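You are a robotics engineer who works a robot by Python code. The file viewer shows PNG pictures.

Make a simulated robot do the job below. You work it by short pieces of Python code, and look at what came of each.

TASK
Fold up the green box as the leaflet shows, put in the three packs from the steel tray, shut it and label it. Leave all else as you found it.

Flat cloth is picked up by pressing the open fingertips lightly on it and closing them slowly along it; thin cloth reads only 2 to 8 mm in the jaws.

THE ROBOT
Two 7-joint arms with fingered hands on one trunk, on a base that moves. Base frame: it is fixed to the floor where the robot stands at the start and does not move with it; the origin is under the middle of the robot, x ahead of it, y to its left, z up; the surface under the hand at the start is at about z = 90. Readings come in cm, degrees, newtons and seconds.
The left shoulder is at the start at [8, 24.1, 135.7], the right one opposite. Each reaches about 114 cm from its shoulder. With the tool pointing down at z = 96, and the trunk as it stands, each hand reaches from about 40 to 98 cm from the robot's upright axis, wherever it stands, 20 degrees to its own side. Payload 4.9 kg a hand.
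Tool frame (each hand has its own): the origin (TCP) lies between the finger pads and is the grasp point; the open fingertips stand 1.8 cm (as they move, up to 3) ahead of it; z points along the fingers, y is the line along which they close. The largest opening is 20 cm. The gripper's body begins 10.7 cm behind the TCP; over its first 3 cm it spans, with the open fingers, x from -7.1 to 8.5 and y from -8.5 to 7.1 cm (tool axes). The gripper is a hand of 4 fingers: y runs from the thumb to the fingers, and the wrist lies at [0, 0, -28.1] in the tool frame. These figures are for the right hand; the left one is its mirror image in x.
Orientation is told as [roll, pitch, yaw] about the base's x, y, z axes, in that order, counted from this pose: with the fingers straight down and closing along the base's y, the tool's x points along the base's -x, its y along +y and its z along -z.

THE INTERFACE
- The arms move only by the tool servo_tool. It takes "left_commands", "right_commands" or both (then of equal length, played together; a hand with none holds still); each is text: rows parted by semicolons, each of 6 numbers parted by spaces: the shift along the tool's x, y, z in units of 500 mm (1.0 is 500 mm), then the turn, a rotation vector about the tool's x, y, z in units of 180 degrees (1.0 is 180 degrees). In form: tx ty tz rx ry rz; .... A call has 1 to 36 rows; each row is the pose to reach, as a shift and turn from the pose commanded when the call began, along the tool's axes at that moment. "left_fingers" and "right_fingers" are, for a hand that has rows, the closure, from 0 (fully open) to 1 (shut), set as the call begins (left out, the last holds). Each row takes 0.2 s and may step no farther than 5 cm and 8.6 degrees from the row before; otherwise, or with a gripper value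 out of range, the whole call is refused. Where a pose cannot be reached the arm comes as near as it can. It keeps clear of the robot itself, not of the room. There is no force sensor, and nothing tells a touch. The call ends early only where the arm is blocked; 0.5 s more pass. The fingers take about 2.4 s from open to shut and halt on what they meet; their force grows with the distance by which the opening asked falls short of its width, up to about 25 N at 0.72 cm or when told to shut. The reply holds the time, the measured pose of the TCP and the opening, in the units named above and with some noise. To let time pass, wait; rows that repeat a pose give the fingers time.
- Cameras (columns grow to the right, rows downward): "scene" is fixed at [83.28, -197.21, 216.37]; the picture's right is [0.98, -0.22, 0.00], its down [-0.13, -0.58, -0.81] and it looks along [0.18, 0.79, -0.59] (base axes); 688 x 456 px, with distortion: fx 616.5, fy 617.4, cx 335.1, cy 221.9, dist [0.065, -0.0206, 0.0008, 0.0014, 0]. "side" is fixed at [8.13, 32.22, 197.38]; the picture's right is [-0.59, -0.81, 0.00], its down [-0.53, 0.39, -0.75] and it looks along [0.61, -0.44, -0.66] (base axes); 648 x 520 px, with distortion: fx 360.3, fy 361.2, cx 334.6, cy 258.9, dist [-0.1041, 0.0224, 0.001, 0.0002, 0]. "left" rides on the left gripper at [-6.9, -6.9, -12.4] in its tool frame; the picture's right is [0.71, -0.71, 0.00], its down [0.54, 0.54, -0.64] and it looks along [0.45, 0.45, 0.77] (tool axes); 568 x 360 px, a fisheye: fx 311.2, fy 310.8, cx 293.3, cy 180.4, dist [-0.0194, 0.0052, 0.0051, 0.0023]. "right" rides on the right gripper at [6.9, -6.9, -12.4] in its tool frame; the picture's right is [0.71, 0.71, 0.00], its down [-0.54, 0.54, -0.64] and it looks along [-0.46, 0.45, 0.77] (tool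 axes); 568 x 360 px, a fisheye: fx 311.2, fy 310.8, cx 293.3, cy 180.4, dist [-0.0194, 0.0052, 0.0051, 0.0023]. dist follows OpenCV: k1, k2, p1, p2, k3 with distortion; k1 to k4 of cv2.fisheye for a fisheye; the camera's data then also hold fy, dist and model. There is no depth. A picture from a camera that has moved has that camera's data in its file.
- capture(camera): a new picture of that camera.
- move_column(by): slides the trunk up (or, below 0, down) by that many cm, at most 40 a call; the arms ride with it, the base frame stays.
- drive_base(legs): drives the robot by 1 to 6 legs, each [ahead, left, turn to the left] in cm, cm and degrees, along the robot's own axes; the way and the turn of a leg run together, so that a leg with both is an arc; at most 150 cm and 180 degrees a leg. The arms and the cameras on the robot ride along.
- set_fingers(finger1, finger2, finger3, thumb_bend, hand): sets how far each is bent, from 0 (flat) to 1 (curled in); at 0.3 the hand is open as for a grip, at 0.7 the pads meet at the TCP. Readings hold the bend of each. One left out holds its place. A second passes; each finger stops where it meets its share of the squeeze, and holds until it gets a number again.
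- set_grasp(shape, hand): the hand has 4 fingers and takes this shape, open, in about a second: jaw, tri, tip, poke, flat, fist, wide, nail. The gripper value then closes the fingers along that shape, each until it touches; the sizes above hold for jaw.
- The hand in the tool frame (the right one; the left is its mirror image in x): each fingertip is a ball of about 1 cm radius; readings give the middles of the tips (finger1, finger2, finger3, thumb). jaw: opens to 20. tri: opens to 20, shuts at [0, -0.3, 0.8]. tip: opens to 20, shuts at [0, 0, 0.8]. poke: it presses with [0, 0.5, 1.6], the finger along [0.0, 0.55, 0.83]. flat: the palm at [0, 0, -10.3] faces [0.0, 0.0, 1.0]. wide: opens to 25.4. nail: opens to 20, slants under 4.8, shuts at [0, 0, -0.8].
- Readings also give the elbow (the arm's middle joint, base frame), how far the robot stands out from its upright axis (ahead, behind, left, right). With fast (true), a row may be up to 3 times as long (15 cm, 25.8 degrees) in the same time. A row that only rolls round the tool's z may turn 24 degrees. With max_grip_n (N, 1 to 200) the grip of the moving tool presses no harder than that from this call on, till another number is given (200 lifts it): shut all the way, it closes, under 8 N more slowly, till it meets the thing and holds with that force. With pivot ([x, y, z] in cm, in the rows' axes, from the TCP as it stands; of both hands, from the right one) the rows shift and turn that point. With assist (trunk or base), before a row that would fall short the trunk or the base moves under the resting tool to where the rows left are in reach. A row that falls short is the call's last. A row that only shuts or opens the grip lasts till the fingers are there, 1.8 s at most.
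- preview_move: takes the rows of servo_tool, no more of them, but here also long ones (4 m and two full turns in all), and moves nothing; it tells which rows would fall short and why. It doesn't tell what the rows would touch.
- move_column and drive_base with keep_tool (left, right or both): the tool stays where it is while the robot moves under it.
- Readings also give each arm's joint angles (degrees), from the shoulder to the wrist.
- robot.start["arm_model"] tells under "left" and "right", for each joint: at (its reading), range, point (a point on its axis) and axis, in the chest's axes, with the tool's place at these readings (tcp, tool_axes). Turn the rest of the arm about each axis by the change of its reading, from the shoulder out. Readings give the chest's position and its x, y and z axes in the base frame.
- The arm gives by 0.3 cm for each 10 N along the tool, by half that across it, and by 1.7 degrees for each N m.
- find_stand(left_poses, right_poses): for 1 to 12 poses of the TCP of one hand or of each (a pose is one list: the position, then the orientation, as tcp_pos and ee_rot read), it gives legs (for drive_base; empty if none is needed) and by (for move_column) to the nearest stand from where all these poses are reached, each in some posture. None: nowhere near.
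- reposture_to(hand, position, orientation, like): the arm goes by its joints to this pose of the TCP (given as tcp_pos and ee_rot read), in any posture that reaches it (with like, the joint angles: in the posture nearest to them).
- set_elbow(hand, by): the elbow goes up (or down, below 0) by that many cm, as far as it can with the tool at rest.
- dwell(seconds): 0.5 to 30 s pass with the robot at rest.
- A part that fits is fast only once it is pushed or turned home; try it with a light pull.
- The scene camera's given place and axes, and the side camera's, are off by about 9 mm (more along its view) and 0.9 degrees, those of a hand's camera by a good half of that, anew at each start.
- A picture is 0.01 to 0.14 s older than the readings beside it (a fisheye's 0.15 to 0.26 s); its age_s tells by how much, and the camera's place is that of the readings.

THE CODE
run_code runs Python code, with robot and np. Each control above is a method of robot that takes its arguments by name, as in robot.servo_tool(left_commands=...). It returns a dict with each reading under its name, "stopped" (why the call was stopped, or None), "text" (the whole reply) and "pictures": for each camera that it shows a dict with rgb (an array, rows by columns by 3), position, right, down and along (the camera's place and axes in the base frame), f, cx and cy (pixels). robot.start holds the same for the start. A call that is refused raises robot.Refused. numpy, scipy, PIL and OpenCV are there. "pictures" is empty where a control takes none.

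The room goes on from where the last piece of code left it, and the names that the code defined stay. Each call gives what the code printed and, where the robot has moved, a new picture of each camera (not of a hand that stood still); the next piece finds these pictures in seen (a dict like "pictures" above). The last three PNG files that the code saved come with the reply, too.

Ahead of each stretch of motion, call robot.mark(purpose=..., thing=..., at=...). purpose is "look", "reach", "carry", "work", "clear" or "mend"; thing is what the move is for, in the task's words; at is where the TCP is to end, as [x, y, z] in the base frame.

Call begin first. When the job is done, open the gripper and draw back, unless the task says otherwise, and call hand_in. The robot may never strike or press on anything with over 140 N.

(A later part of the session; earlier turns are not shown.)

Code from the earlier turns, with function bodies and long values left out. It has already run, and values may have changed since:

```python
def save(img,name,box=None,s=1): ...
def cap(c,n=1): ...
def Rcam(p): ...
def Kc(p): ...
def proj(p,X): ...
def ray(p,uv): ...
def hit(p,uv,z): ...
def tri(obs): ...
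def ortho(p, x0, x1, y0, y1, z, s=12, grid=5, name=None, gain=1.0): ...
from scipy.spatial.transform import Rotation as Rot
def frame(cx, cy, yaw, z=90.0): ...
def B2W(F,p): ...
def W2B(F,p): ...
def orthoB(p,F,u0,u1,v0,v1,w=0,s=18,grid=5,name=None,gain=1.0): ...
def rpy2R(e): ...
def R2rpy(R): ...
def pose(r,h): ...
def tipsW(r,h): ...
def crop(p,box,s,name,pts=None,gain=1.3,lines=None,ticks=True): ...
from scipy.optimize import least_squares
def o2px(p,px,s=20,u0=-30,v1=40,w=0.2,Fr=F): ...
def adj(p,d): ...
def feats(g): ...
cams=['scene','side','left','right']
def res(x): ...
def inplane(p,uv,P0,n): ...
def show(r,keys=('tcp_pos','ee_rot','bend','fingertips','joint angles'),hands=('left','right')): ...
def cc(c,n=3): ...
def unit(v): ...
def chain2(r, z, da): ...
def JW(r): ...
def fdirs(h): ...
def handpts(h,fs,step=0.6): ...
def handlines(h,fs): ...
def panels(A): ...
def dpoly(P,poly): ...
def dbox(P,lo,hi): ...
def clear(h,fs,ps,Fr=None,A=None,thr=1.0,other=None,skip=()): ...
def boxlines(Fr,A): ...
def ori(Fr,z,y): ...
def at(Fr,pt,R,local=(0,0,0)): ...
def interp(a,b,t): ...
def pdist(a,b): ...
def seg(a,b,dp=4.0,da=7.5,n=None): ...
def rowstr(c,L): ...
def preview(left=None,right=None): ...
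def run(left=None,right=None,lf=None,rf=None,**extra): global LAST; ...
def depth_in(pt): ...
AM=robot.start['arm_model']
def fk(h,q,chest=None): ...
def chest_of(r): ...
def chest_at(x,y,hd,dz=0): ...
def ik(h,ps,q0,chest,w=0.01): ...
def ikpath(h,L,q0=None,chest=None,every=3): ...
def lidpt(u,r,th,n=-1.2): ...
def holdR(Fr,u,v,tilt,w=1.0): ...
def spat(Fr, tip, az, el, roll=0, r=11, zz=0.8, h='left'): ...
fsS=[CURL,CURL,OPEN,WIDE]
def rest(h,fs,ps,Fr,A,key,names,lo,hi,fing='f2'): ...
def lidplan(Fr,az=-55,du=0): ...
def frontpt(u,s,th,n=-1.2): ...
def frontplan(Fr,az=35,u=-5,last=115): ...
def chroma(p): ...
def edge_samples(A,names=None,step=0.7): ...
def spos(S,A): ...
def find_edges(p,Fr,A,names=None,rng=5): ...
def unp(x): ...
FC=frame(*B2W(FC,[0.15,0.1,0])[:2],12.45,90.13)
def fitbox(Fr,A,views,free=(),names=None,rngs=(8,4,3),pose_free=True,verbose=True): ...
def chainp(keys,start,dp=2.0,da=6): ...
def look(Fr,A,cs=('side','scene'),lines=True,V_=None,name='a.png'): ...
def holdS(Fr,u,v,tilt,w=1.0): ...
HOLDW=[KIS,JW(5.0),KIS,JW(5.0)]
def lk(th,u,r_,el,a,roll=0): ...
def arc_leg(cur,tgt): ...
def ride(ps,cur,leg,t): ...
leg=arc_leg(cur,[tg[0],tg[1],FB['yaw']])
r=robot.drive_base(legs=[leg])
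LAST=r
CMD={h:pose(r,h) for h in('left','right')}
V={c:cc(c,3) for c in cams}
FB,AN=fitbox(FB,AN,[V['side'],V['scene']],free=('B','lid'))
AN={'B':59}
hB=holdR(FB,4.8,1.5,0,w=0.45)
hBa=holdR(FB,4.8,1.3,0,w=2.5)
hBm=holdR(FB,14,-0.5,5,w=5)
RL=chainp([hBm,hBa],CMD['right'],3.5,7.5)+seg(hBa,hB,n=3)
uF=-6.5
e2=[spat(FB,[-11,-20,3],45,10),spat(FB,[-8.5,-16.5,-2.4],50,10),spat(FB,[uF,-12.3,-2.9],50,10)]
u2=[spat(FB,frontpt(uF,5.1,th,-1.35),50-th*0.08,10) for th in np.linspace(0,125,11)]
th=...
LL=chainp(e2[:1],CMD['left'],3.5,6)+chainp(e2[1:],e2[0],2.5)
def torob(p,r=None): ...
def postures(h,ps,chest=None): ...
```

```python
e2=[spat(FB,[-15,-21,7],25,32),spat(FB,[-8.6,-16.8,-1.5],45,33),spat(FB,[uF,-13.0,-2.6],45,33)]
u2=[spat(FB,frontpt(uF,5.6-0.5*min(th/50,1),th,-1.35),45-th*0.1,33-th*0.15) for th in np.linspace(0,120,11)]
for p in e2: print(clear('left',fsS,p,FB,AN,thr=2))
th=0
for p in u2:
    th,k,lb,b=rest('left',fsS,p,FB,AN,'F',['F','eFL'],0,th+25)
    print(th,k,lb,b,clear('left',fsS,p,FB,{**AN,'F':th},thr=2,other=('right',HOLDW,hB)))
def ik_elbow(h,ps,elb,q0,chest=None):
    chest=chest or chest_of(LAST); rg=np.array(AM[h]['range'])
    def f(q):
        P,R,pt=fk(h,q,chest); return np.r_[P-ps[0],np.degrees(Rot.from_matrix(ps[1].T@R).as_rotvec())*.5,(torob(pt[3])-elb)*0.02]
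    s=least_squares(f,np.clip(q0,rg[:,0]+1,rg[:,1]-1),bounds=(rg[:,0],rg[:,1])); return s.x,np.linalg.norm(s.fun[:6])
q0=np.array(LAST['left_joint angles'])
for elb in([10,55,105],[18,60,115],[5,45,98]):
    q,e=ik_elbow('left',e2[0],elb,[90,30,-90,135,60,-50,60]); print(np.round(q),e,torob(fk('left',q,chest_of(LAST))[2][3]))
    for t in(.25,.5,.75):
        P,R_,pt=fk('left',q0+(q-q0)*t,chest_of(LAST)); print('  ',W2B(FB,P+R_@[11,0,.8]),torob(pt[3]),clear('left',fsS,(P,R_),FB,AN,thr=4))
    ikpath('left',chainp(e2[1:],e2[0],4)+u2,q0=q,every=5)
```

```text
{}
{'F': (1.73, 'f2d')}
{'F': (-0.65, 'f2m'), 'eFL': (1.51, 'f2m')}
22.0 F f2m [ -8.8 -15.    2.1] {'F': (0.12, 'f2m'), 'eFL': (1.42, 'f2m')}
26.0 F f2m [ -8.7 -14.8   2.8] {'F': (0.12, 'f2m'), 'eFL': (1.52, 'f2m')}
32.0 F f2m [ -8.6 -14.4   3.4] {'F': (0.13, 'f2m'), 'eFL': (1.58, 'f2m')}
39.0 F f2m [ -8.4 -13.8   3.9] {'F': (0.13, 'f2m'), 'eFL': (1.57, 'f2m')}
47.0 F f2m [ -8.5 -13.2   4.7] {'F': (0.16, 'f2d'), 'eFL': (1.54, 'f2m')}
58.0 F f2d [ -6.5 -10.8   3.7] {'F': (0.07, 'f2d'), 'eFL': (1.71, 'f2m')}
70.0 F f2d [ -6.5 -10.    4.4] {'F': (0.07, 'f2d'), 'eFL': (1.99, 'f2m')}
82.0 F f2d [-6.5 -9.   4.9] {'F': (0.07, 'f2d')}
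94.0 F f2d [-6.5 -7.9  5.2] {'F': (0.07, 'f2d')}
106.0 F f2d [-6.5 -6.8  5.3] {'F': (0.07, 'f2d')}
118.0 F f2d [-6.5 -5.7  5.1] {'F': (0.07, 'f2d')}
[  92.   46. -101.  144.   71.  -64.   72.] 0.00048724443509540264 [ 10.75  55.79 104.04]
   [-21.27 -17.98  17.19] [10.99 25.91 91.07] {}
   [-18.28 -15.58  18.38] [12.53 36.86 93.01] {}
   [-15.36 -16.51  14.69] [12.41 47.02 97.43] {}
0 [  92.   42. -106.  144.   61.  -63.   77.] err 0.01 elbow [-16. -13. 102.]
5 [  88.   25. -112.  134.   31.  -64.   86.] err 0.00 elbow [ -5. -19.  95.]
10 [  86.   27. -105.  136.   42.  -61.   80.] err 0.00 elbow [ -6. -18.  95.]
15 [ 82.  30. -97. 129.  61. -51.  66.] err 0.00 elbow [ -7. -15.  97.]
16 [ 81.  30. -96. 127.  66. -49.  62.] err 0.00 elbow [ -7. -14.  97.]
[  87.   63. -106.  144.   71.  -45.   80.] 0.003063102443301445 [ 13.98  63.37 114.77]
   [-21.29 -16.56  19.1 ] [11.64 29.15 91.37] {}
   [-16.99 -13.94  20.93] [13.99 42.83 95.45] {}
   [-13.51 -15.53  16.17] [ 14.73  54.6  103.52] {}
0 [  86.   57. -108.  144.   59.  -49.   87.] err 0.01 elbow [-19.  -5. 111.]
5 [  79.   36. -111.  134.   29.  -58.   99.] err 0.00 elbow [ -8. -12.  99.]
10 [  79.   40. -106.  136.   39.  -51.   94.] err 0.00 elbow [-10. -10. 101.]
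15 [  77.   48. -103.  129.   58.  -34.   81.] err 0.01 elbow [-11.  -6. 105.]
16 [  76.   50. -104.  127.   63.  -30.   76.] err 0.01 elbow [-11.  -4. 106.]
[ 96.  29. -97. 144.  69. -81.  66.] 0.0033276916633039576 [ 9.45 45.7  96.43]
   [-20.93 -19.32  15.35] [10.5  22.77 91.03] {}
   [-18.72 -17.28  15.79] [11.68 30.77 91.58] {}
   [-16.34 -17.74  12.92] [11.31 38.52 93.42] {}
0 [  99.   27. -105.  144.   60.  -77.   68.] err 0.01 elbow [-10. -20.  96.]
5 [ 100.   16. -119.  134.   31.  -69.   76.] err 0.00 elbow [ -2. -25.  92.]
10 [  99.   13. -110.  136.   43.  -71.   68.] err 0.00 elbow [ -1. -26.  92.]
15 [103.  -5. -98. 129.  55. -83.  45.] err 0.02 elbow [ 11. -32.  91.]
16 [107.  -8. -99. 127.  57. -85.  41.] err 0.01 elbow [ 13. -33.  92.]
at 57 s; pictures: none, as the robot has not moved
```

```python
e2=[spat(FB,[-12,-19.5,3],38,30),spat(FB,[-8.6,-16.6,-2.4],45,30),spat(FB,[-6.8,-13.1,-3.4],45,30)]
u2=[spat(FB,frontpt(uF,5.7-0.6*min(th/50,1),th,-1.35),45-th*0.1,30-th*0.125) for th in np.linspace(0,120,11)]
for p in e2: print(clear('left',fsS,p,FB,AN,thr=2))
q,e=ik_elbow('left',e2[0],[10,56,105],[90,30,-90,135,60,-50,60]); print(np.round(q),e)
for t in(.2,.4,.6,.8):
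    P,R_,pt=fk('left',q0+(q-q0)*t,chest_of(LAST)); print('  ',W2B(FB,P+R_@[11,0,.8]),clear('left',fsS,(P,R_),FB,AN,thr=4,other=('right',HOLDW,hB)))
robot.mark(purpose='reach',thing='green box: hold the base',at=[float(v) for v in hB[0]])
r=run(right=RL); print(W2B(FB,tipsW(r,'right')))
robot.mark(purpose='reach',thing='green box: front wall',at=[float(v) for v in e2[-1][0]])
def repost(h,ps,like=None):
    global LAST
    kw=dict(hand=h,position=[float(v) for v in ps[0]],orientation=[float(v) for v in R2rpy(ps[1])])
    if like is not None: kw['like']=[float(v) for v in like]
    r=robot.reposture_to(**kw); LAST=r; m=pose(r,h); print(h,'repost',r['stopped'],m[0]-ps[0],round(pdist(m,ps)[1],1),r[h+'_joint angles'],torob(r[h+'_elbow'])); CMD[h]=m; return r
r=repost('left',e2[0],q)
print(preview(left=chainp(e2[1:],CMD['left'],2.5)+u2))
```

```text
{}
{}
{'F': (-0.11, 'f2m'), 'eFL': (1.12, 'f2m')}
[  92.   48. -115.  145.   45.  -52.   92.] 0.0002170389656490756
   [-21.31 -17.7   16.03] {}
   [-18.7  -13.97  17.58] {}
   [-15.27 -12.79  15.83] {}
   [-12.58 -14.47  10.65] {}
right err [-0.12  0.06  0.67] 0.2 pos [67.21 -7.06 92.22] j [29.5, 72.8, -92.1, 93.6, 72.3, -89.1, -24.9]
[[ 4.7   0.75  1.44]
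 [-0.22  1.33  1.2 ]
 [ 4.7   2.06  1.45]
 [ 9.68  1.43  1.21]]
left repost None [-0.05 -0.04 -0.05] 0.5 [93.5, 47.5, -115.6, 145.9, 44.9, -52.1, 90.9] [  9.84  56.03 104.26]
every row is in reach
left fingertips at the last pose, as now bent (base frame): [[53.3, -5.0, 110.6], [52.8, -1.5, 107.2], [54.2, -5.1, 95.8], [52.8, -19.8, 106.6]]
at 66 s; pictures: scene, right, left, side
```

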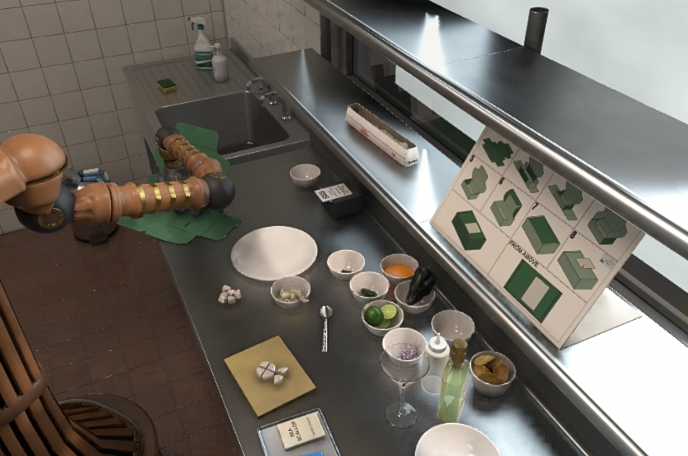

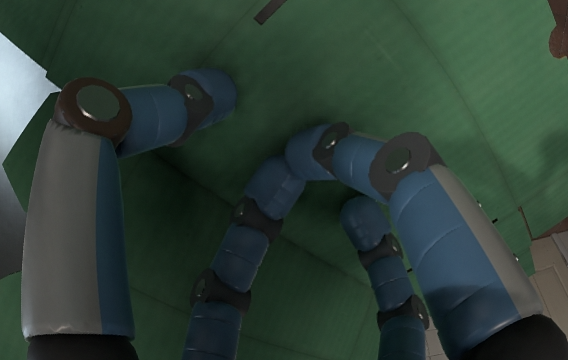

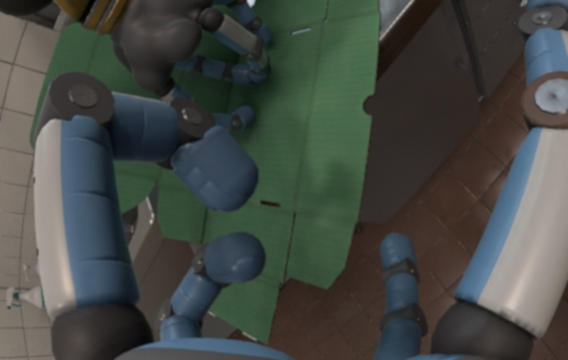

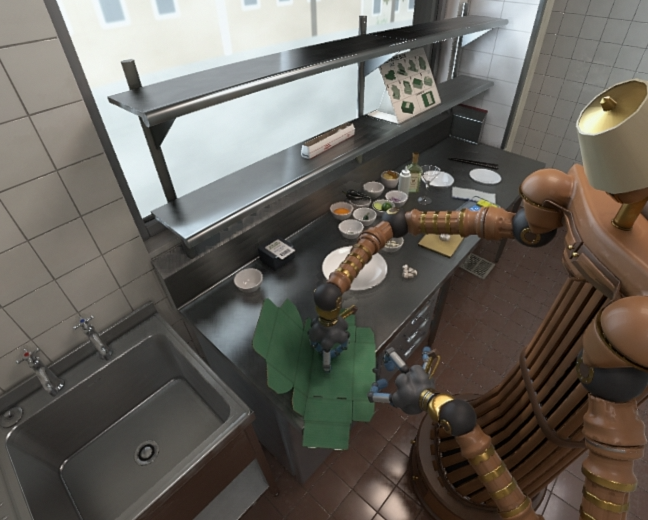

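```python
r=run(left=chainp(e2[1:],CMD['left'],2.3))
robot.mark(purpose='work',thing='green box: front wall',at=[float(v) for v in u2[-1][0]])
r=run(left=chainp(u2,CMD['left'],2.3,6)); print(W2B(FB,tipsW(r,'right')))
V={c:cc(c,2) for c in cams}
look(FB,{**AN,'F':120},name='b.png')
rel=[spat(FB,frontpt(u,5.0,th,-1.35),az,12) for u,th,az in[(-6.5,100,33),(-7,80,33),(-8.5,60,33),(-11,45,33),(-15,40,33)]]
robot.mark(purpose='reach',thing='green box: left front ear',at=[float(v) for v in rel[-1][0]])
r=run(left=chainp(rel,CMD['left'],2.5,6))
V={c:cc(c,2) for c in cams}
FB,_=fitbox(FB,AN,[V['side'],V['scene']],names=['oR','iR','oL','iL','lid','tk','dL','dR'])
for f0 in(45,60,75,90): _,A1=fitbox(FB,{**AN,'F':f0},[V['side'],V['scene'],V['left']],free=('F',),pose_free=False,names=['F','eFL','eFR'])
look(FB,{**AN,'F':65})
```

```text
left err [-0.06  0.07  0.  ] 0.9 pos [ 53.74 -10.17  96.83] j [85.2, 36.5, -116.7, 134.9, 27.8, -52.9, 97.9]
left err [-0.19  0.07 -0.22] 1.1 pos [ 55.92  -5.41 106.  ] j [76.6, 50.4, -103.9, 128.0, 61.5, -30.7, 79.4]
[[ 4.7   0.93  1.56]
 [-0.93  1.78  1.27]
 [ 4.71  2.24  1.57]
 [10.02  1.72  1.11]]
left err [-0.17  0.08  0.05] 0.7 pos [ 44.97  -4.38 103.46] j [90.4, 65.1, -119.7, 130.3, 97.5, -12.2, 43.2]
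fit [58, 67] med 1.14 [62.79 -4.17 42.1 ] {}
fit [20, 38, 9] med 1.44 [62.79 -4.17 42.1 ] {'F': np.float64(42.9)}
fit [35, 34, 8] med 2.50 [62.79 -4.17 42.1 ] {'F': np.float64(59.6)}
fit [31, 35, 8] med 2.04 [62.79 -4.17 42.1 ] {'F': np.float64(71.5)}
fit [29, 33, 10] med 2.47 [62.79 -4.17 42.1 ] {'F': np.float64(99.3)}
at 73 s; pictures: scene, left, side, b.png, a.png
```

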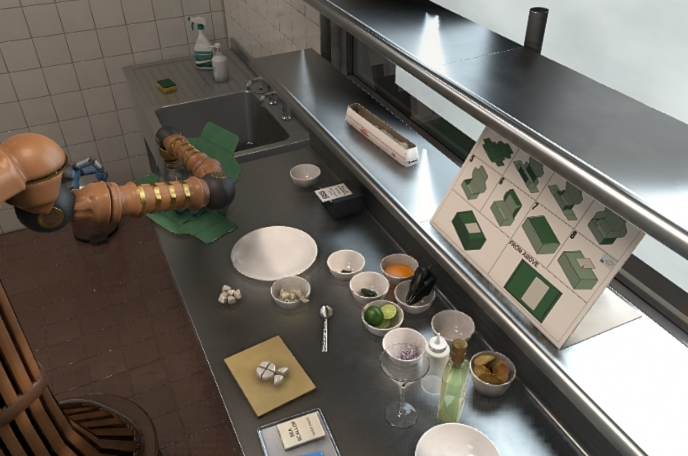

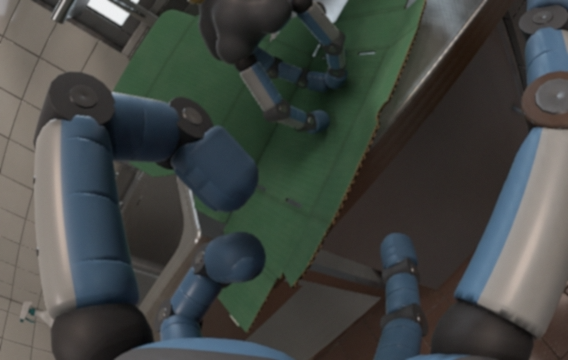

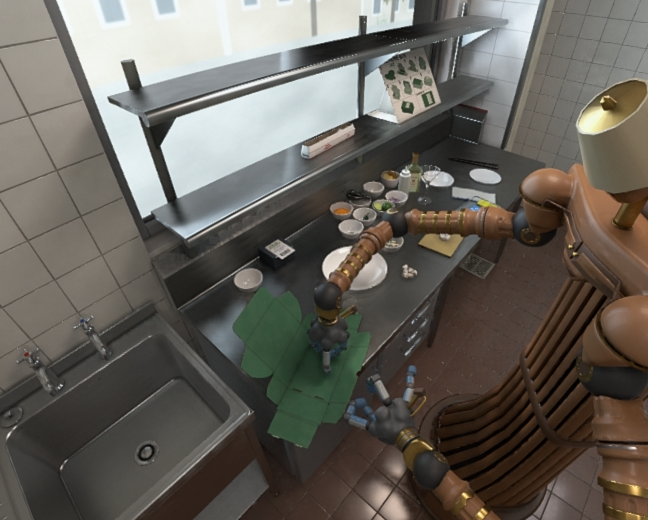

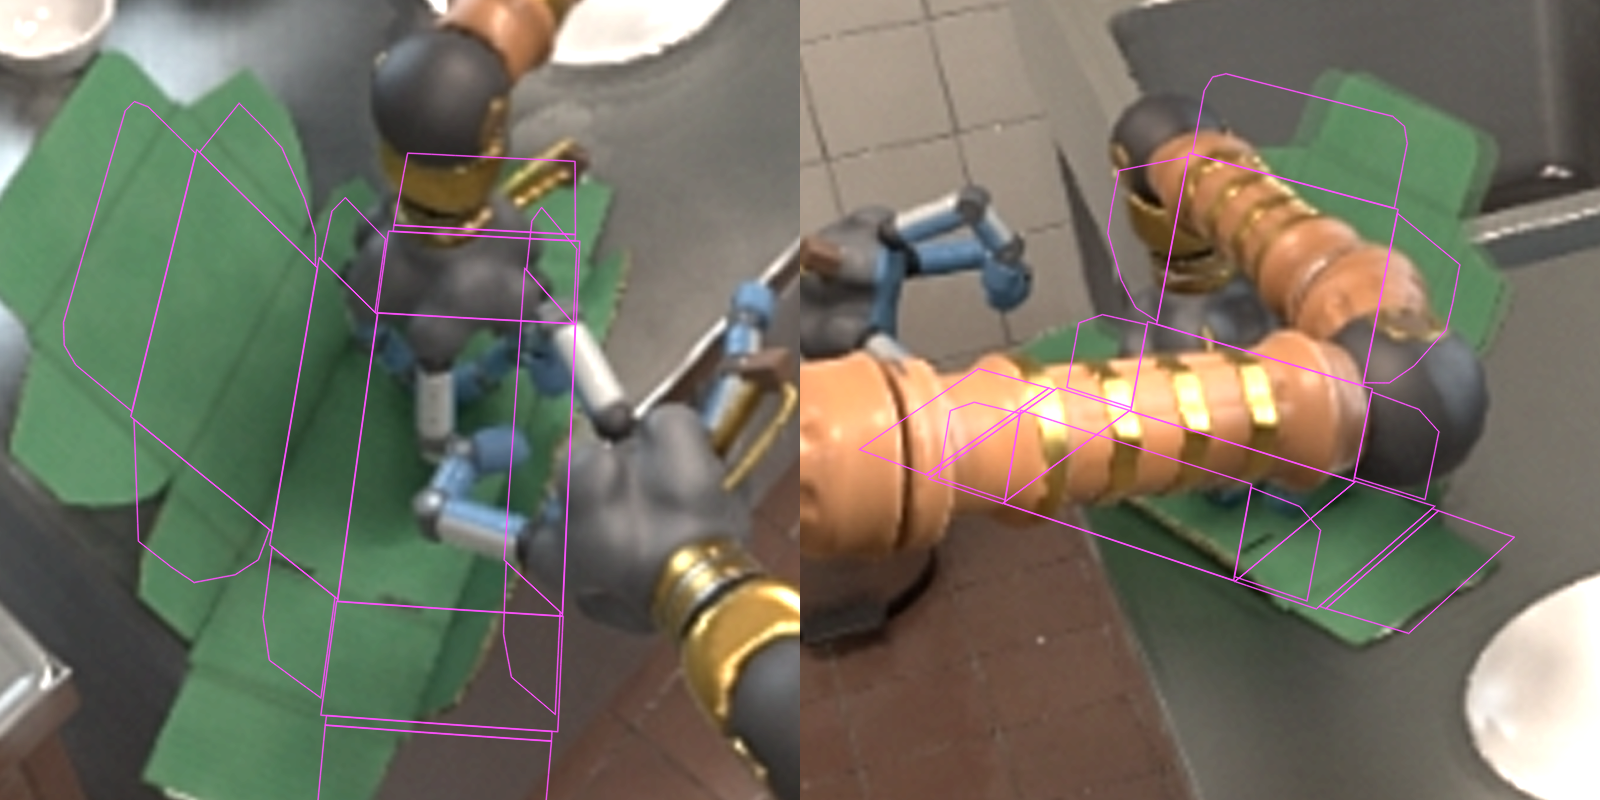

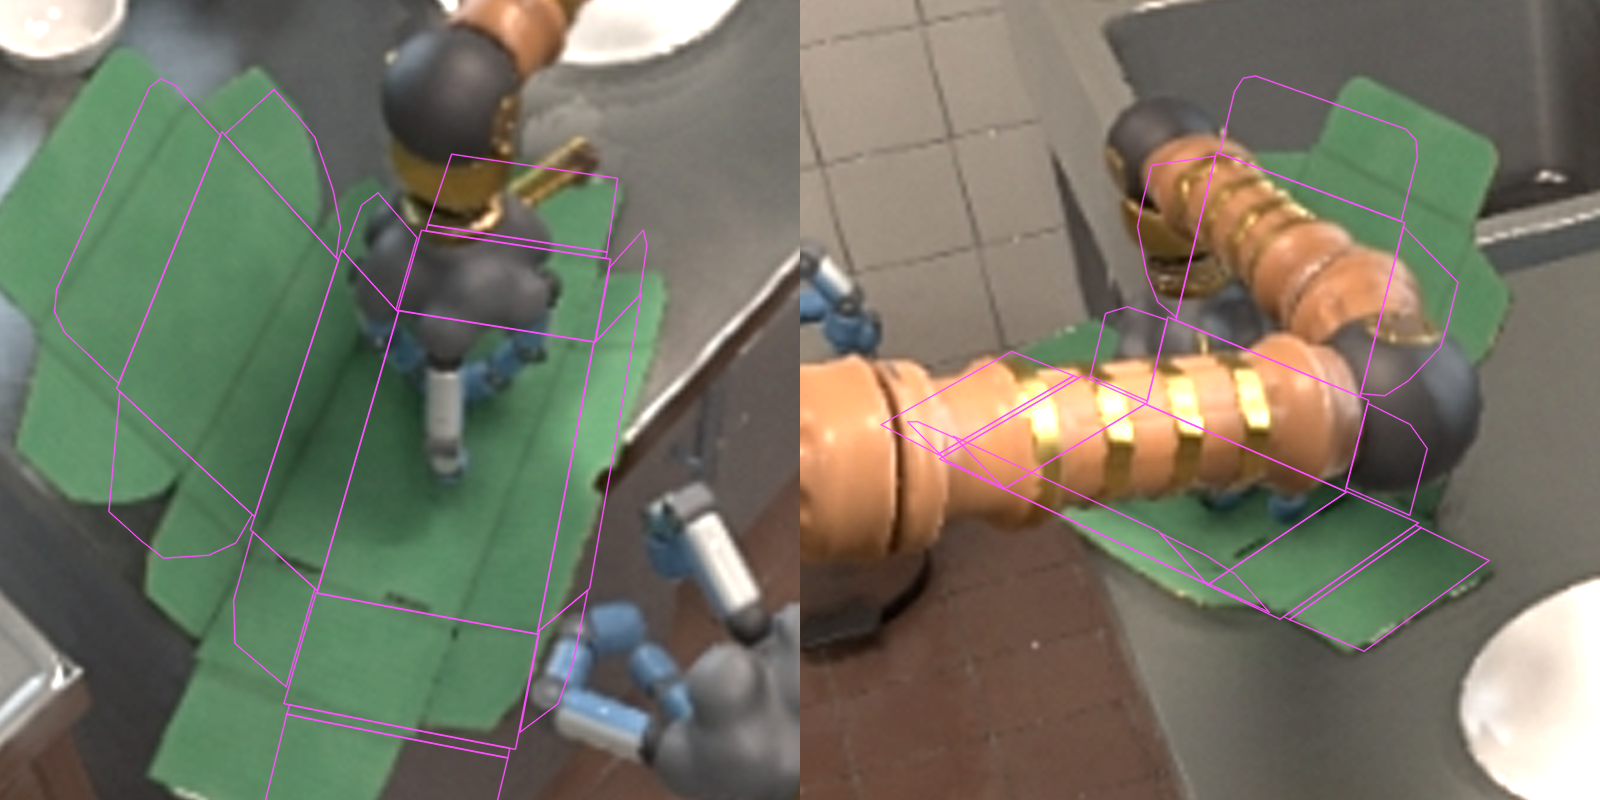

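```python
V={c:cc(c,3) for c in cams}
ortho(V['side'],35,100,-35,30,90.35,s=14,name='a.png',gain=1.7)
crop(V['left'],(0,0,568,360),2.2,'b.png',None,1.8)
crop(V['right'],(0,0,568,360),2.2,'c.png',None,1.8)
print(LAST['right_fingertips'],LAST['right_tcp_pos'],CMD['right'][0])
```

```text
[[0.72, -0.02, 0.48], [-0.04, 5.38, 0.85], [-0.59, -0.02, 0.47], [0.02, -4.83, 0.84]] [67.24, -6.94, 92.28] [67.33 -7.12 91.55]
at 73 s; pictures: a.png, b.png, c.png
```

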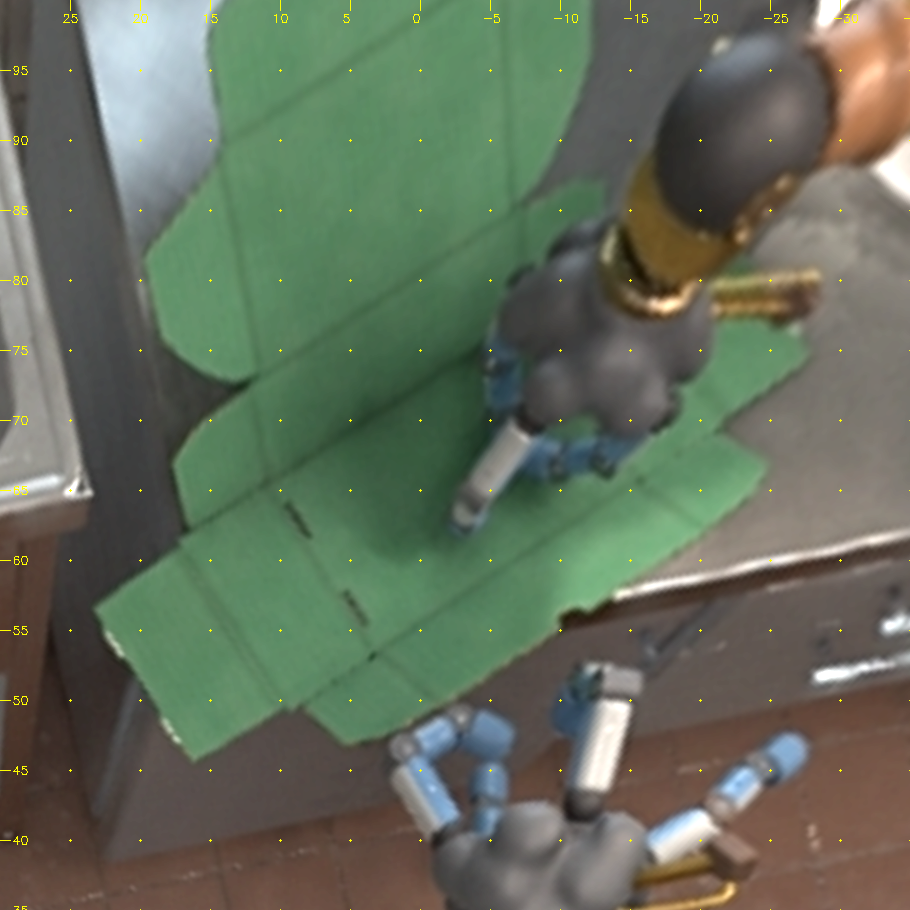

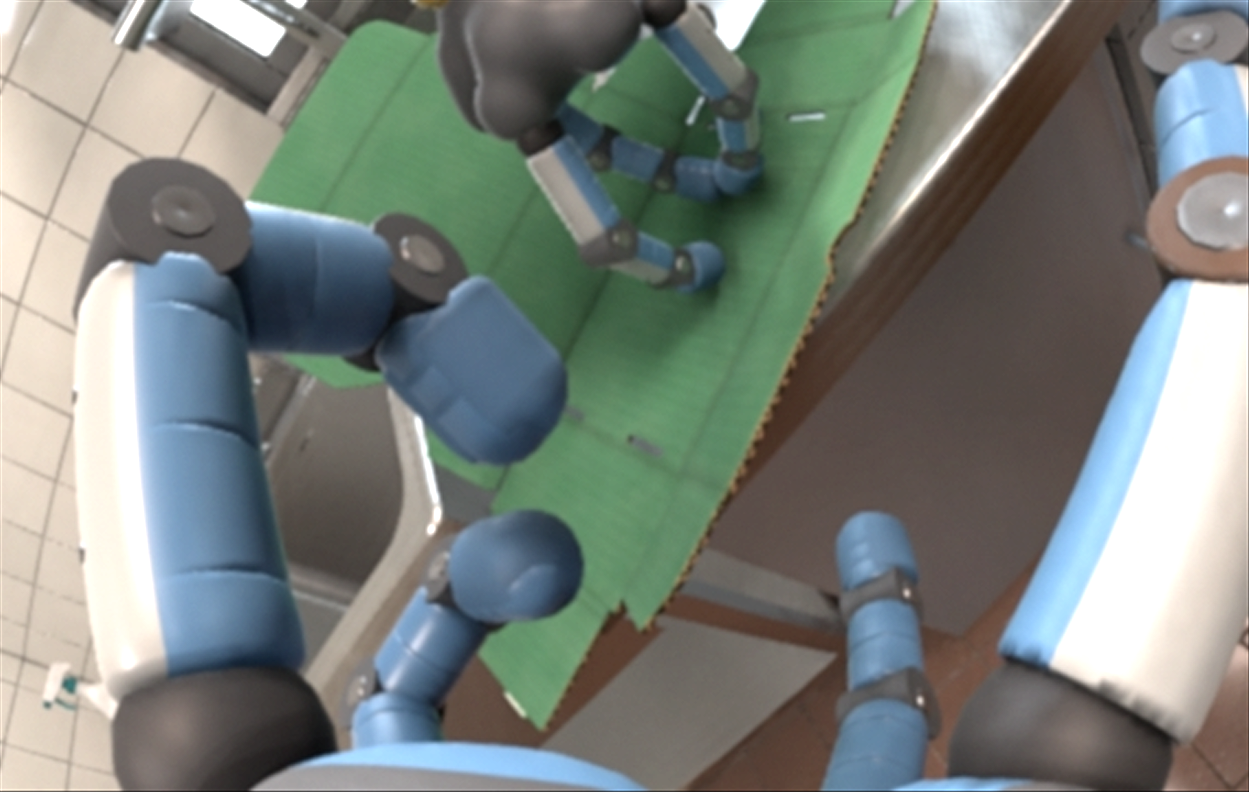

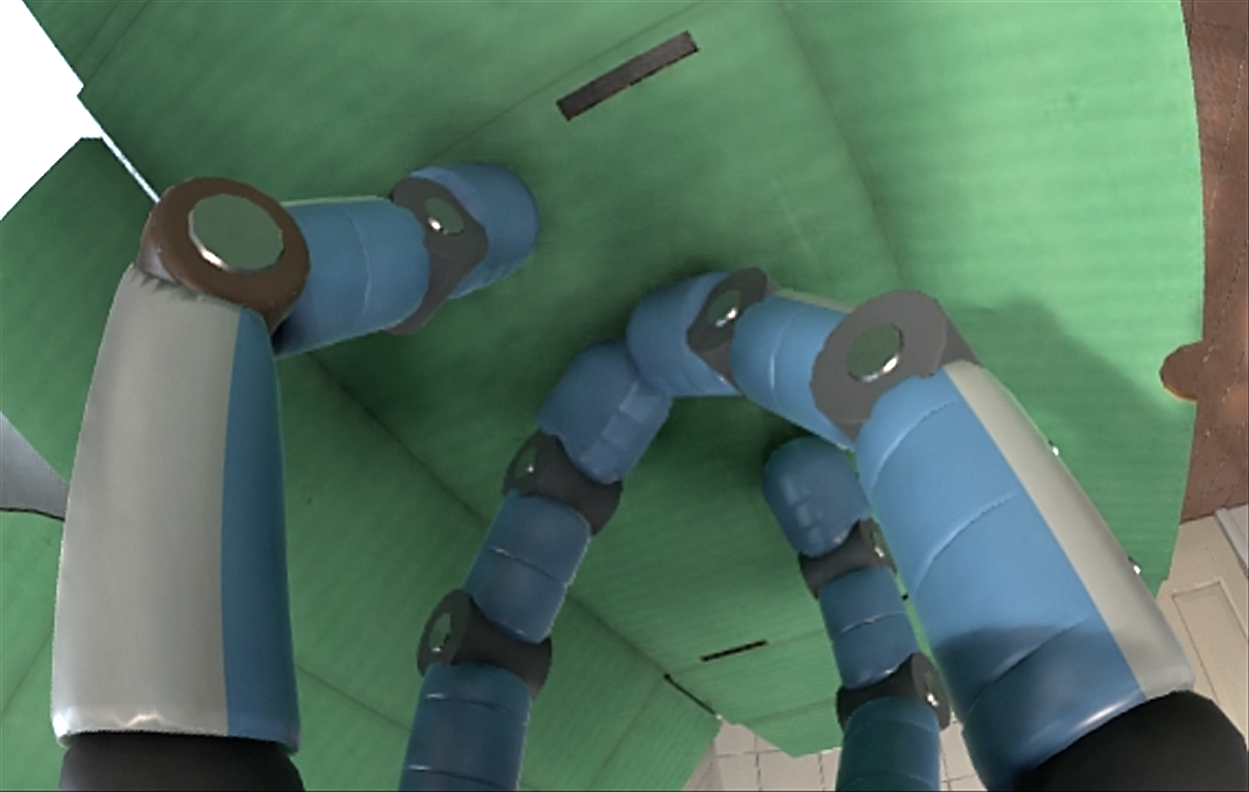

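```python
FB=frame(65.4,-2.25,33,90.3)
FB,_=fitbox(FB,{},[V['side'],V['scene']],names=['oR','iR','oL','iL'])
for b0,f0 in((45,35),(52,45),(58,55)):
    F_,A1=fitbox(FB,{'B':b0,'F':f0},[V['side'],V['scene'],V['left'],V['right']],free=('B','F'),rngs=(10,6,3))
FB,AN=fitbox(F_,A1,[V['side'],V['scene'],V['left'],V['right']],free=('B','F','lid'))
look(FB,AN); print(W2B(FB,tipsW(LAST,'right')),W2B(FB,tipsW(LAST,'left'))[2],W2B(FC,FB['o']))
print(W2B(FB,u2[-1][0]+u2[-1][1]@[11,0,.8]))
```

```text
fit [53, 70] med 0.27 [65.49 -2.2  33.17] {}
fit [233, 188, 125, 66] med 0.40 [65.58 -2.25 33.39] {'B': np.float64(51.7), 'F': np.float64(29.7)}
fit [234, 188, 124, 64] med 0.38 [65.59 -2.26 33.4 ] {'B': np.float64(51.7), 'F': np.float64(29.7)}
fit [233, 188, 124, 66] med 0.39 [65.58 -2.25 33.38] {'B': np.float64(51.7), 'F': np.float64(29.7)}
fit [235, 189, 127, 63] med 0.38 [65.59 -2.25 33.39] {'B': np.float64(53.3), 'F': np.float64(29.6), 'lid': np.float64(-2.3)}
[[ 5.03 -1.89  1.5 ]
 [-0.38 -2.61  1.17]
 [ 4.68 -0.63  1.51]
 [ 9.47  0.08  1.11]] [-10.5  -19.5    2.56] [19.18 10.21  0.17]
[ -3.89 -11.26   5.09]
at 73 s; pictures: a.png
```

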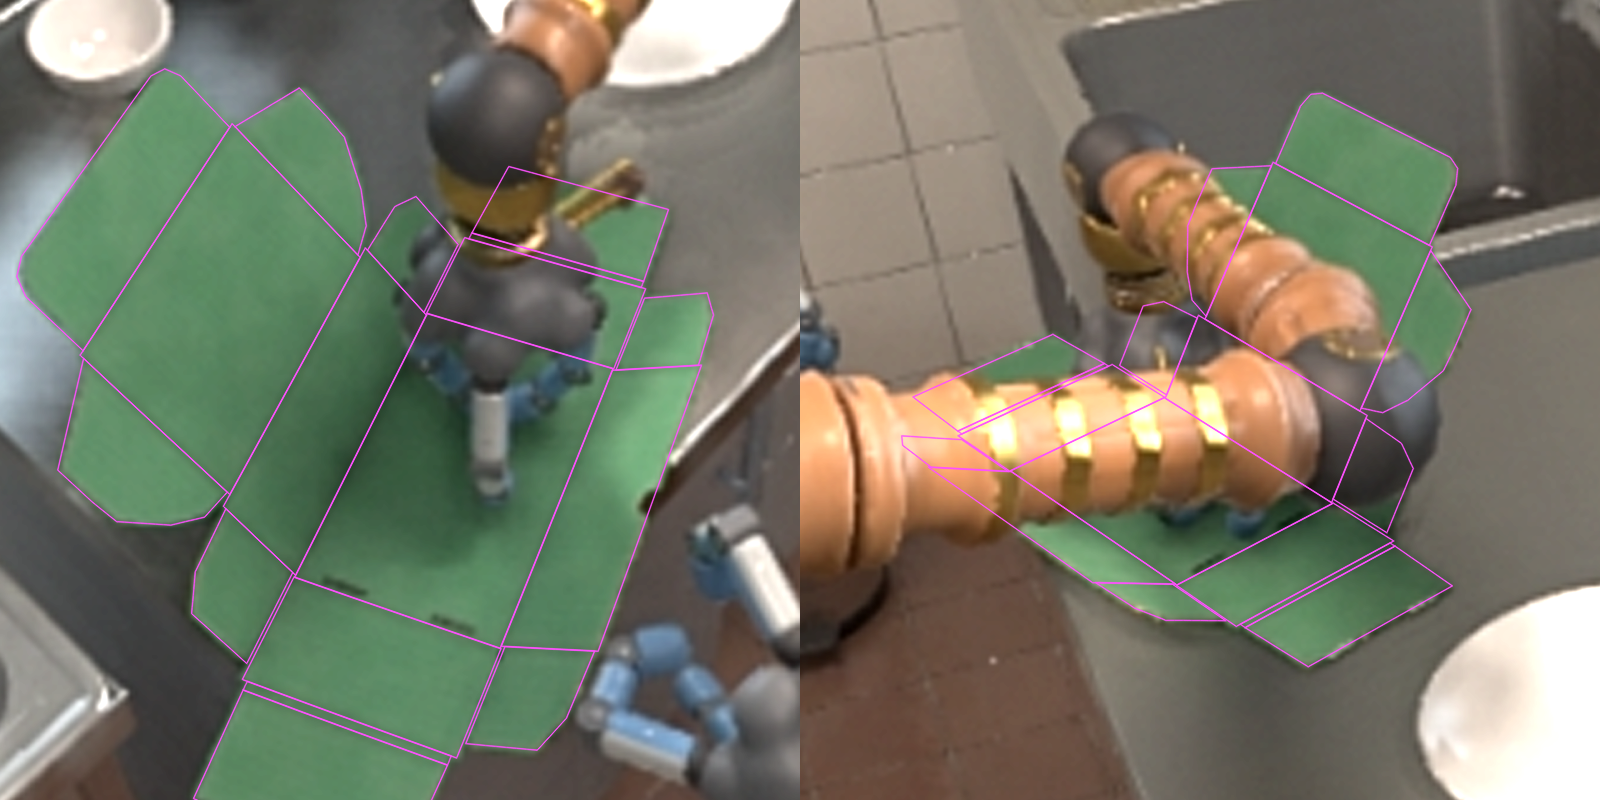

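```python
AN={'B':52,'F':30}
cur=np.array(LAST['robot x, y, heading']); hd=16; tg=FB['o'][:2]-62*np.array([np.cos(np.radians(hd)),np.sin(np.radians(hd))]); leg=arc_leg(cur,[tg[0],tg[1],hd]); print(tg,leg)
ru=(CMD['right'][0]+FB['R']@[3,-0.5,6],CMD['right'][1]); lo=spat(FB,[-20,-24,10],20,10)
for t in np.linspace(0,1,7):
    a,b=ride(lo,cur,leg,t),ride(ru,cur,leg,t)
    print(W2B(FB,a[0]+a[1]@[11,0,.8]),clear('left',fsS,a,FB,AN,thr=4),W2B(FB,b[0]),clear('right',HOLDW,b,FB,AN,thr=3))
ch=chest_at(tg[0],tg[1],hd)
def lk(th,u,r_,el,a,roll=0): return spat(FB,lidpt(u,r_,th,-1.35),a,el,roll)
lp=[(42,-21,15,0,-15),(42,-13,15,0,-22),(55,-12.5,15,0,-28),(68,-11.5,14.5,0,-35),(80,-9,14,0,-42),(92,-5,13.5,4,-46),(104,-2,13,8,-48),(116,0,12.5,12,-48),(128,1,11,15,-48),(140,1,8.5,18,-45),(152,1,6.5,20,-40),(163,1,6.2,22,-35),(174,1,6.0,24,-30)]
hS=holdS(FB,22.8,0,15,w=0.25)
for a in lp: print(a,clear('left',fsS,lk(*a),FB,{**AN,'B':max(a[0],52)},thr=1.6,other=('right',HOLDW,hS)),clear('right',HOLDW,hS,FB,{**AN,'B':a[0]},thr=1.5,skip=('counter','iR')))
q=ikpath('left',seg(a0:=ride(lo,cur,leg,1),lk(*lp[0]),8,15)+[lk(*a) for a in lp],chest=ch,every=3)
ikpath('right',seg(ride(ru,cur,leg,1),hS,8,15),chest=ch)
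```

```text
[  5.99 -19.34] [9.428053725106501, 37.5237496087128, -33.8]
[-20. -24.  10.] {} [ 8.02 -1.73  7.25] {}
[-21.87 -20.39  10.  ] {} [ 8.2  -0.98  7.25] {}
[-23.37 -16.62  10.  ] {} [ 8.46 -0.25  7.25] {}
[-24.49 -12.72  10.  ] {} [8.79 0.45 7.25] {}
[-25.23  -8.72  10.  ] {} [9.18 1.11 7.25] {}
[-25.57  -4.68  10.  ] {} [9.64 1.73 7.25] {}
[-25.51  -0.61  10.  ] {} [10.16  2.31  7.25] {}
(42, -21, 15, 0, -15) {} {}
(42, -13, 15, 0, -22) {} {}
(55, -12.5, 15, 0, -28) {'dL': (0.25, 'f2d')} {}
(68, -11.5, 14.5, 0, -35) {'lid': (0.84, 'f2d'), 'dL': (0.25, 'f2d')} {}
(80, -9, 14, 0, -42) {'lid': (0.25, 'f2d'), 'dL': (0.64, 'f2d')} {}
(92, -5, 13.5, 4, -46) {'lid': (0.25, 'f2d')} {}
(104, -2, 13, 8, -48) {'lid': (0.25, 'f2d')} {}
(116, 0, 12.5, 12, -48) {'lid': (0.25, 'f2d'), 'tk': (-0.04, 'f3d')} {}
(128, 1, 11, 15, -48) {'lid': (0.25, 'f2d'), 'tk': (-0.79, 'f3d')} {}
(140, 1, 8.5, 18, -45) {'B': (0.71, 'f2d'), 'lid': (0.25, 'f2d')} {}
(152, 1, 6.5, 20, -40) {'B': (0.25, 'f2d'), 'lid': (0.47, 'f2d')} {}
(163, 1, 6.2, 22, -35) {'B': (0.25, 'f2d'), 'lid': (0.64, 'f2d')} {}
(174, 1, 6.0, 24, -30) {'counter': (1.12, 'f2d'), 'base': (0.87, 'f2d'), 'B': (0.25, 'f2d'), 'lid': (0.77, 'f2d')} {}
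0 [ 80.  58. -89.  99. 139. -71.   9.] err 0.03 elbow [  7.  44. 112.]
3 [ 59.  60. -79.  68. 148. -82.  -2.] err 0.00 elbow [ 21.  43. 114.]
6 [ 45.  65. -78.  62. 152. -92.  -2.] err 0.00 elbow [ 30.  40. 117.]
9 [ 37.  67. -81.  72. 148. -88.   1.] err 0.00 elbow [ 35.  37. 119.]
12 [ 39.  67. -87.  83. 138. -74.   5.] err 0.00 elbow [ 34.  37. 118.]
15 [ 46.  66. -95.  95. 128. -55.  16.] err 0.01 elbow [ 30.  40. 117.]
0 [ 37.  73. -89.  98.  77. -93. -15.] err 0.00 elbow [ 62. -52. 123.]
3 [ 47.  66. -86.  93.  78. -91.  14.] err 0.00 elbow [ 58. -58. 118.]
4 [ 50.  64. -85.  92.  78. -90.  23.] err 0.00 elbow [ 56. -60. 116.]
at 73 s; pictures: none, as the robot has not moved
```

```python
robot.mark(purpose='mend',thing='green box: step round to face it again',at=[float(v) for v in hS[0]])
u_=(CMD['right'][0]+[0,0,2.2],CMD['right'][1])
r=run(left=seg(CMD['left'],lo,3,5),right=seg(CMD['right'],u_,n=2)+seg(u_,ru,n=2))
r=robot.drive_base(legs=[leg]); LAST=r; print(r['robot x, y, heading'],r['stopped'],r['clock'])
CMD={h:pose(r,h) for h in('left','right')}
V={c:cc(c,2) for c in cams}
FB,AN=fitbox(FB,AN,[V['side'],V['scene'],V['left'],V['right']],free=('B','F'))
look(FB,AN)
lp=[(42,-21,15,0,-15),(42,-13,15,0,-22),(55,-12.5,15,0,-28),(68,-11.5,14.5,0,-35),(80,-9,14,0,-42),(92,-5.5,13.5,4,-46,-8),(104,-2.5,13,8,-48,-16),(116,0,12.5,12,-48,-22),(128,1,11,15,-48,-22),(140,1,8.5,18,-45,-20),(152,1,6.5,20,-40,-15),(163,1,6.2,22,-35,-10),(174,1,6.0,24,-30,-5)]
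hS=holdS(FB,22.8,0,15,w=0.25); hSa=holdS(FB,22.8,0,15,w=2.6)
for a in lp[4:]: print(a,clear('left',fsS,lk(*a),FB,{**AN,'B':max(a[0],52)},thr=2,other=('right',HOLDW,hS)))
RL=seg(CMD['right'],hSa,3,7.5)+seg(hSa,hS,n=3); LL=seg(CMD['left'],lk(*lp[0]),3,6)+seg(lk(*lp[0]),lk(*lp[1]),2.5)
print([clear('right',HOLDW,p,FB,AN,thr=1.5) for p in RL[:-3]],[clear('left',fsS,p,FB,AN,thr=1.5) for p in LL])
print(preview(left=LL+[lk(*a) for a in lp[2:]],right=RL))
```

```text
left err [-0.04 -0.01  0.12] 0.6 pos [ 35.41   0.56 111.39] j [90.3, 60.3, -94.9, 113.1, 136.1, -65.6, 13.0]
right err [-0.12 -0.04  0.16] 0.3 pos [68.44 -9.94 97.71] j [33.9, 75.3, -88.9, 100.3, 75.4, -93.6, -23.8]
[5.86, -19.54, 15.8] None 78.5
fit [210, 170, 165, 60] med 0.32 [65.56 -2.2  33.2 ] {'B': np.float64(52.1), 'F': np.float64(29.9)}
(80, -9, 14, 0, -42) {'lid': (0.25, 'f2d'), 'dL': (0.64, 'f2d')}
(92, -5.5, 13.5, 4, -46, -8) {'lid': (0.25, 'f2d')}
(104, -2.5, 13, 8, -48, -16) {'lid': (0.25, 'f2d'), 'tk': (0.88, 'f3d')}
(116, 0, 12.5, 12, -48, -22) {'lid': (0.25, 'f2d'), 'tk': (1.58, 'f3d')}
(128, 1, 11, 15, -48, -22) {'lid': (0.25, 'f2d')}
(140, 1, 8.5, 18, -45, -20) {'B': (0.71, 'f2d'), 'lid': (0.25, 'f2d')}
(152, 1, 6.5, 20, -40, -15) {'B': (0.25, 'f2d'), 'lid': (0.47, 'f2d')}
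(163, 1, 6.2, 22, -35, -10) {'B': (0.25, 'f2d'), 'lid': (0.64, 'f2d')}
(174, 1, 6.0, 24, -30, -5) {'counter': (1.12, 'f2d'), 'base': (0.87, 'f2d'), 'B': (0.25, 'f2d'), 'lid': (0.77, 'f2d')}
[{}, {}, {}, {}, {}, {}, {}, {}, {}, {'iR': (1.5, 'f1d')}] [{}, {}, {}, {}, {}, {}, {}, {}, {}, {}, {}]
every row is in reach
left fingertips at the last pose, as now bent (base frame): [[68.5, -4.0, 107.4], [71.5, -2.3, 104.0], [67.1, -2.7, 92.7], [53.7, -6.2, 104.4]]
right fingertips at the last pose, as now bent (base frame): [[77.7, -20.9, 91.1], [82.1, -18.7, 90.6], [78.4, -22.0, 90.7], [73.8, -24.1, 90.6]]
at 78 s; pictures: scene, right, left, side, a.png
```

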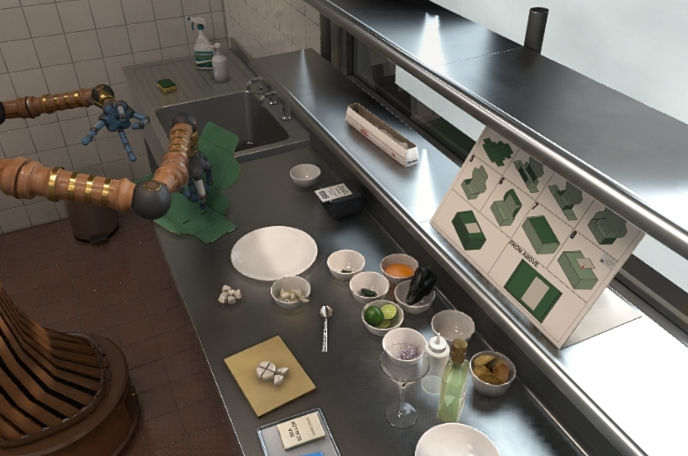

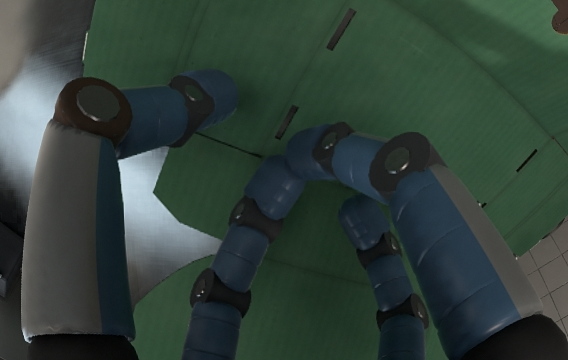

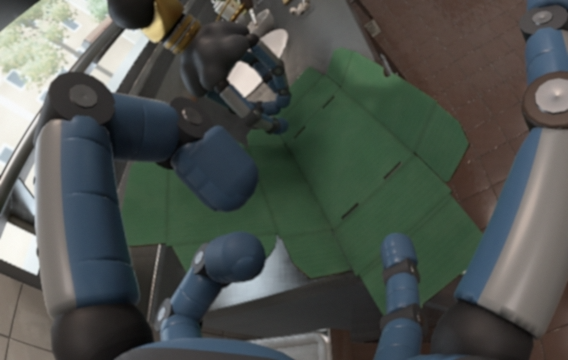

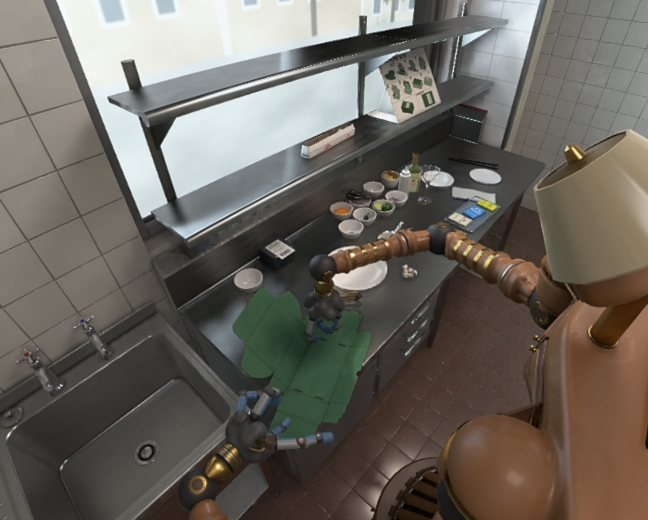

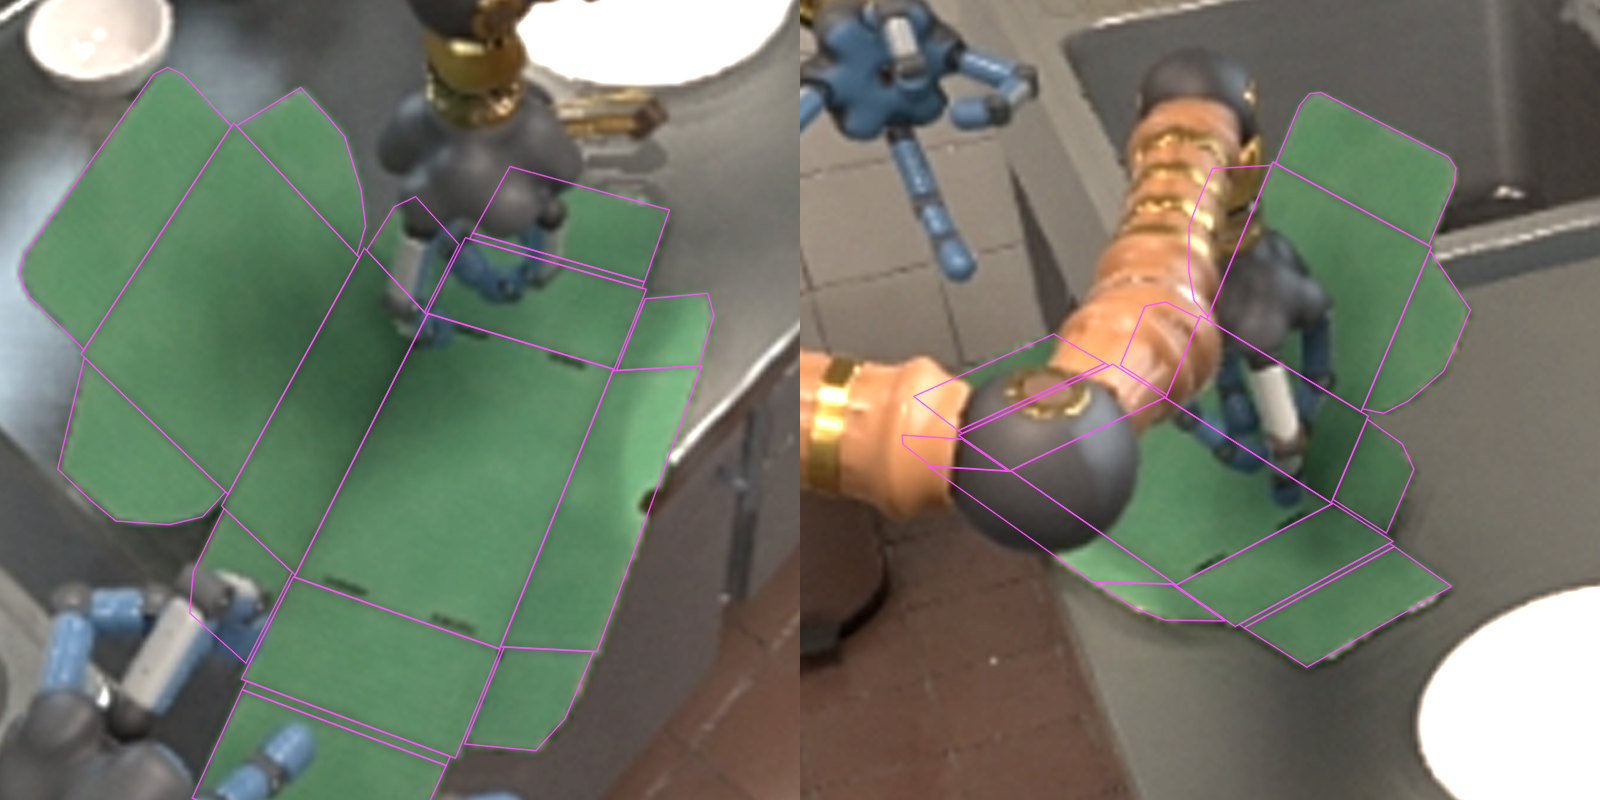

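```python
robot.mark(purpose='reach',thing='green box: back wall and lid',at=[float(v) for v in lk(*lp[1])[0]])
r=run(left=LL,right=RL); print(W2B(FB,tipsW(r,'right')))
robot.mark(purpose='work',thing='green box: crease the back wall flat',at=[float(v) for v in lk(*lp[-1])[0]])
r=run(left=chainp([lk(*a) for a in lp[2:11]],CMD['left'],3.0,7))
V={c:cc(c,1) for c in cams}
F2,_=fitbox(FB,{},[V['side'],V['scene']],names=['oL','iL','iR'])
look(FB,{**AN,'B':152},name='b.png')
if np.linalg.norm(F2['o']-FB['o'])<0.8:
    r=run(left=chainp([lk(*a) for a in lp[11:]],CMD['left'],0.8,4)); print(W2B(FB,tipsW(r,'left'))[2])
    V={c:cc(c,1) for c in cams}
    look(FB,{**AN,'B':174,'F':18})
```

```text
left err [-0.15  0.01  0.13] 0.1 pos [ 74.16  19.96 110.46] j [47.4, 56.9, -68.1, 61.6, 141.1, -87.1, 0.6]
right err [ 0.02 -0.24  0.96] 0.4 pos [ 78.18 -21.69  92.28] j [50.3, 63.5, -84.0, 94.0, 77.4, -90.7, 24.2]
[[22.4  -0.12  1.7 ]
 [22.97  5.01  1.26]
 [23.67 -0.13  1.37]
 [22.99 -5.03  1.29]]
left err [-0.09 -0.04  0.43] 0.7 pos [ 70.17  -5.19 105.23] j [37.7, 62.8, -83.2, 81.3, 129.8, -73.4, 24.0]
fit [62, 61] med 0.38 [65.58 -2.13 33.17] {}
left err [-0.19  0.38  0.73] 1.9 pos [ 68.15  -5.63 103.34] j [45.6, 61.6, -88.0, 95.0, 119.0, -60.8, 26.4]
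[1.65 0.5  5.03]
at 91 s; pictures: scene, right, left, side, b.png, a.png
```

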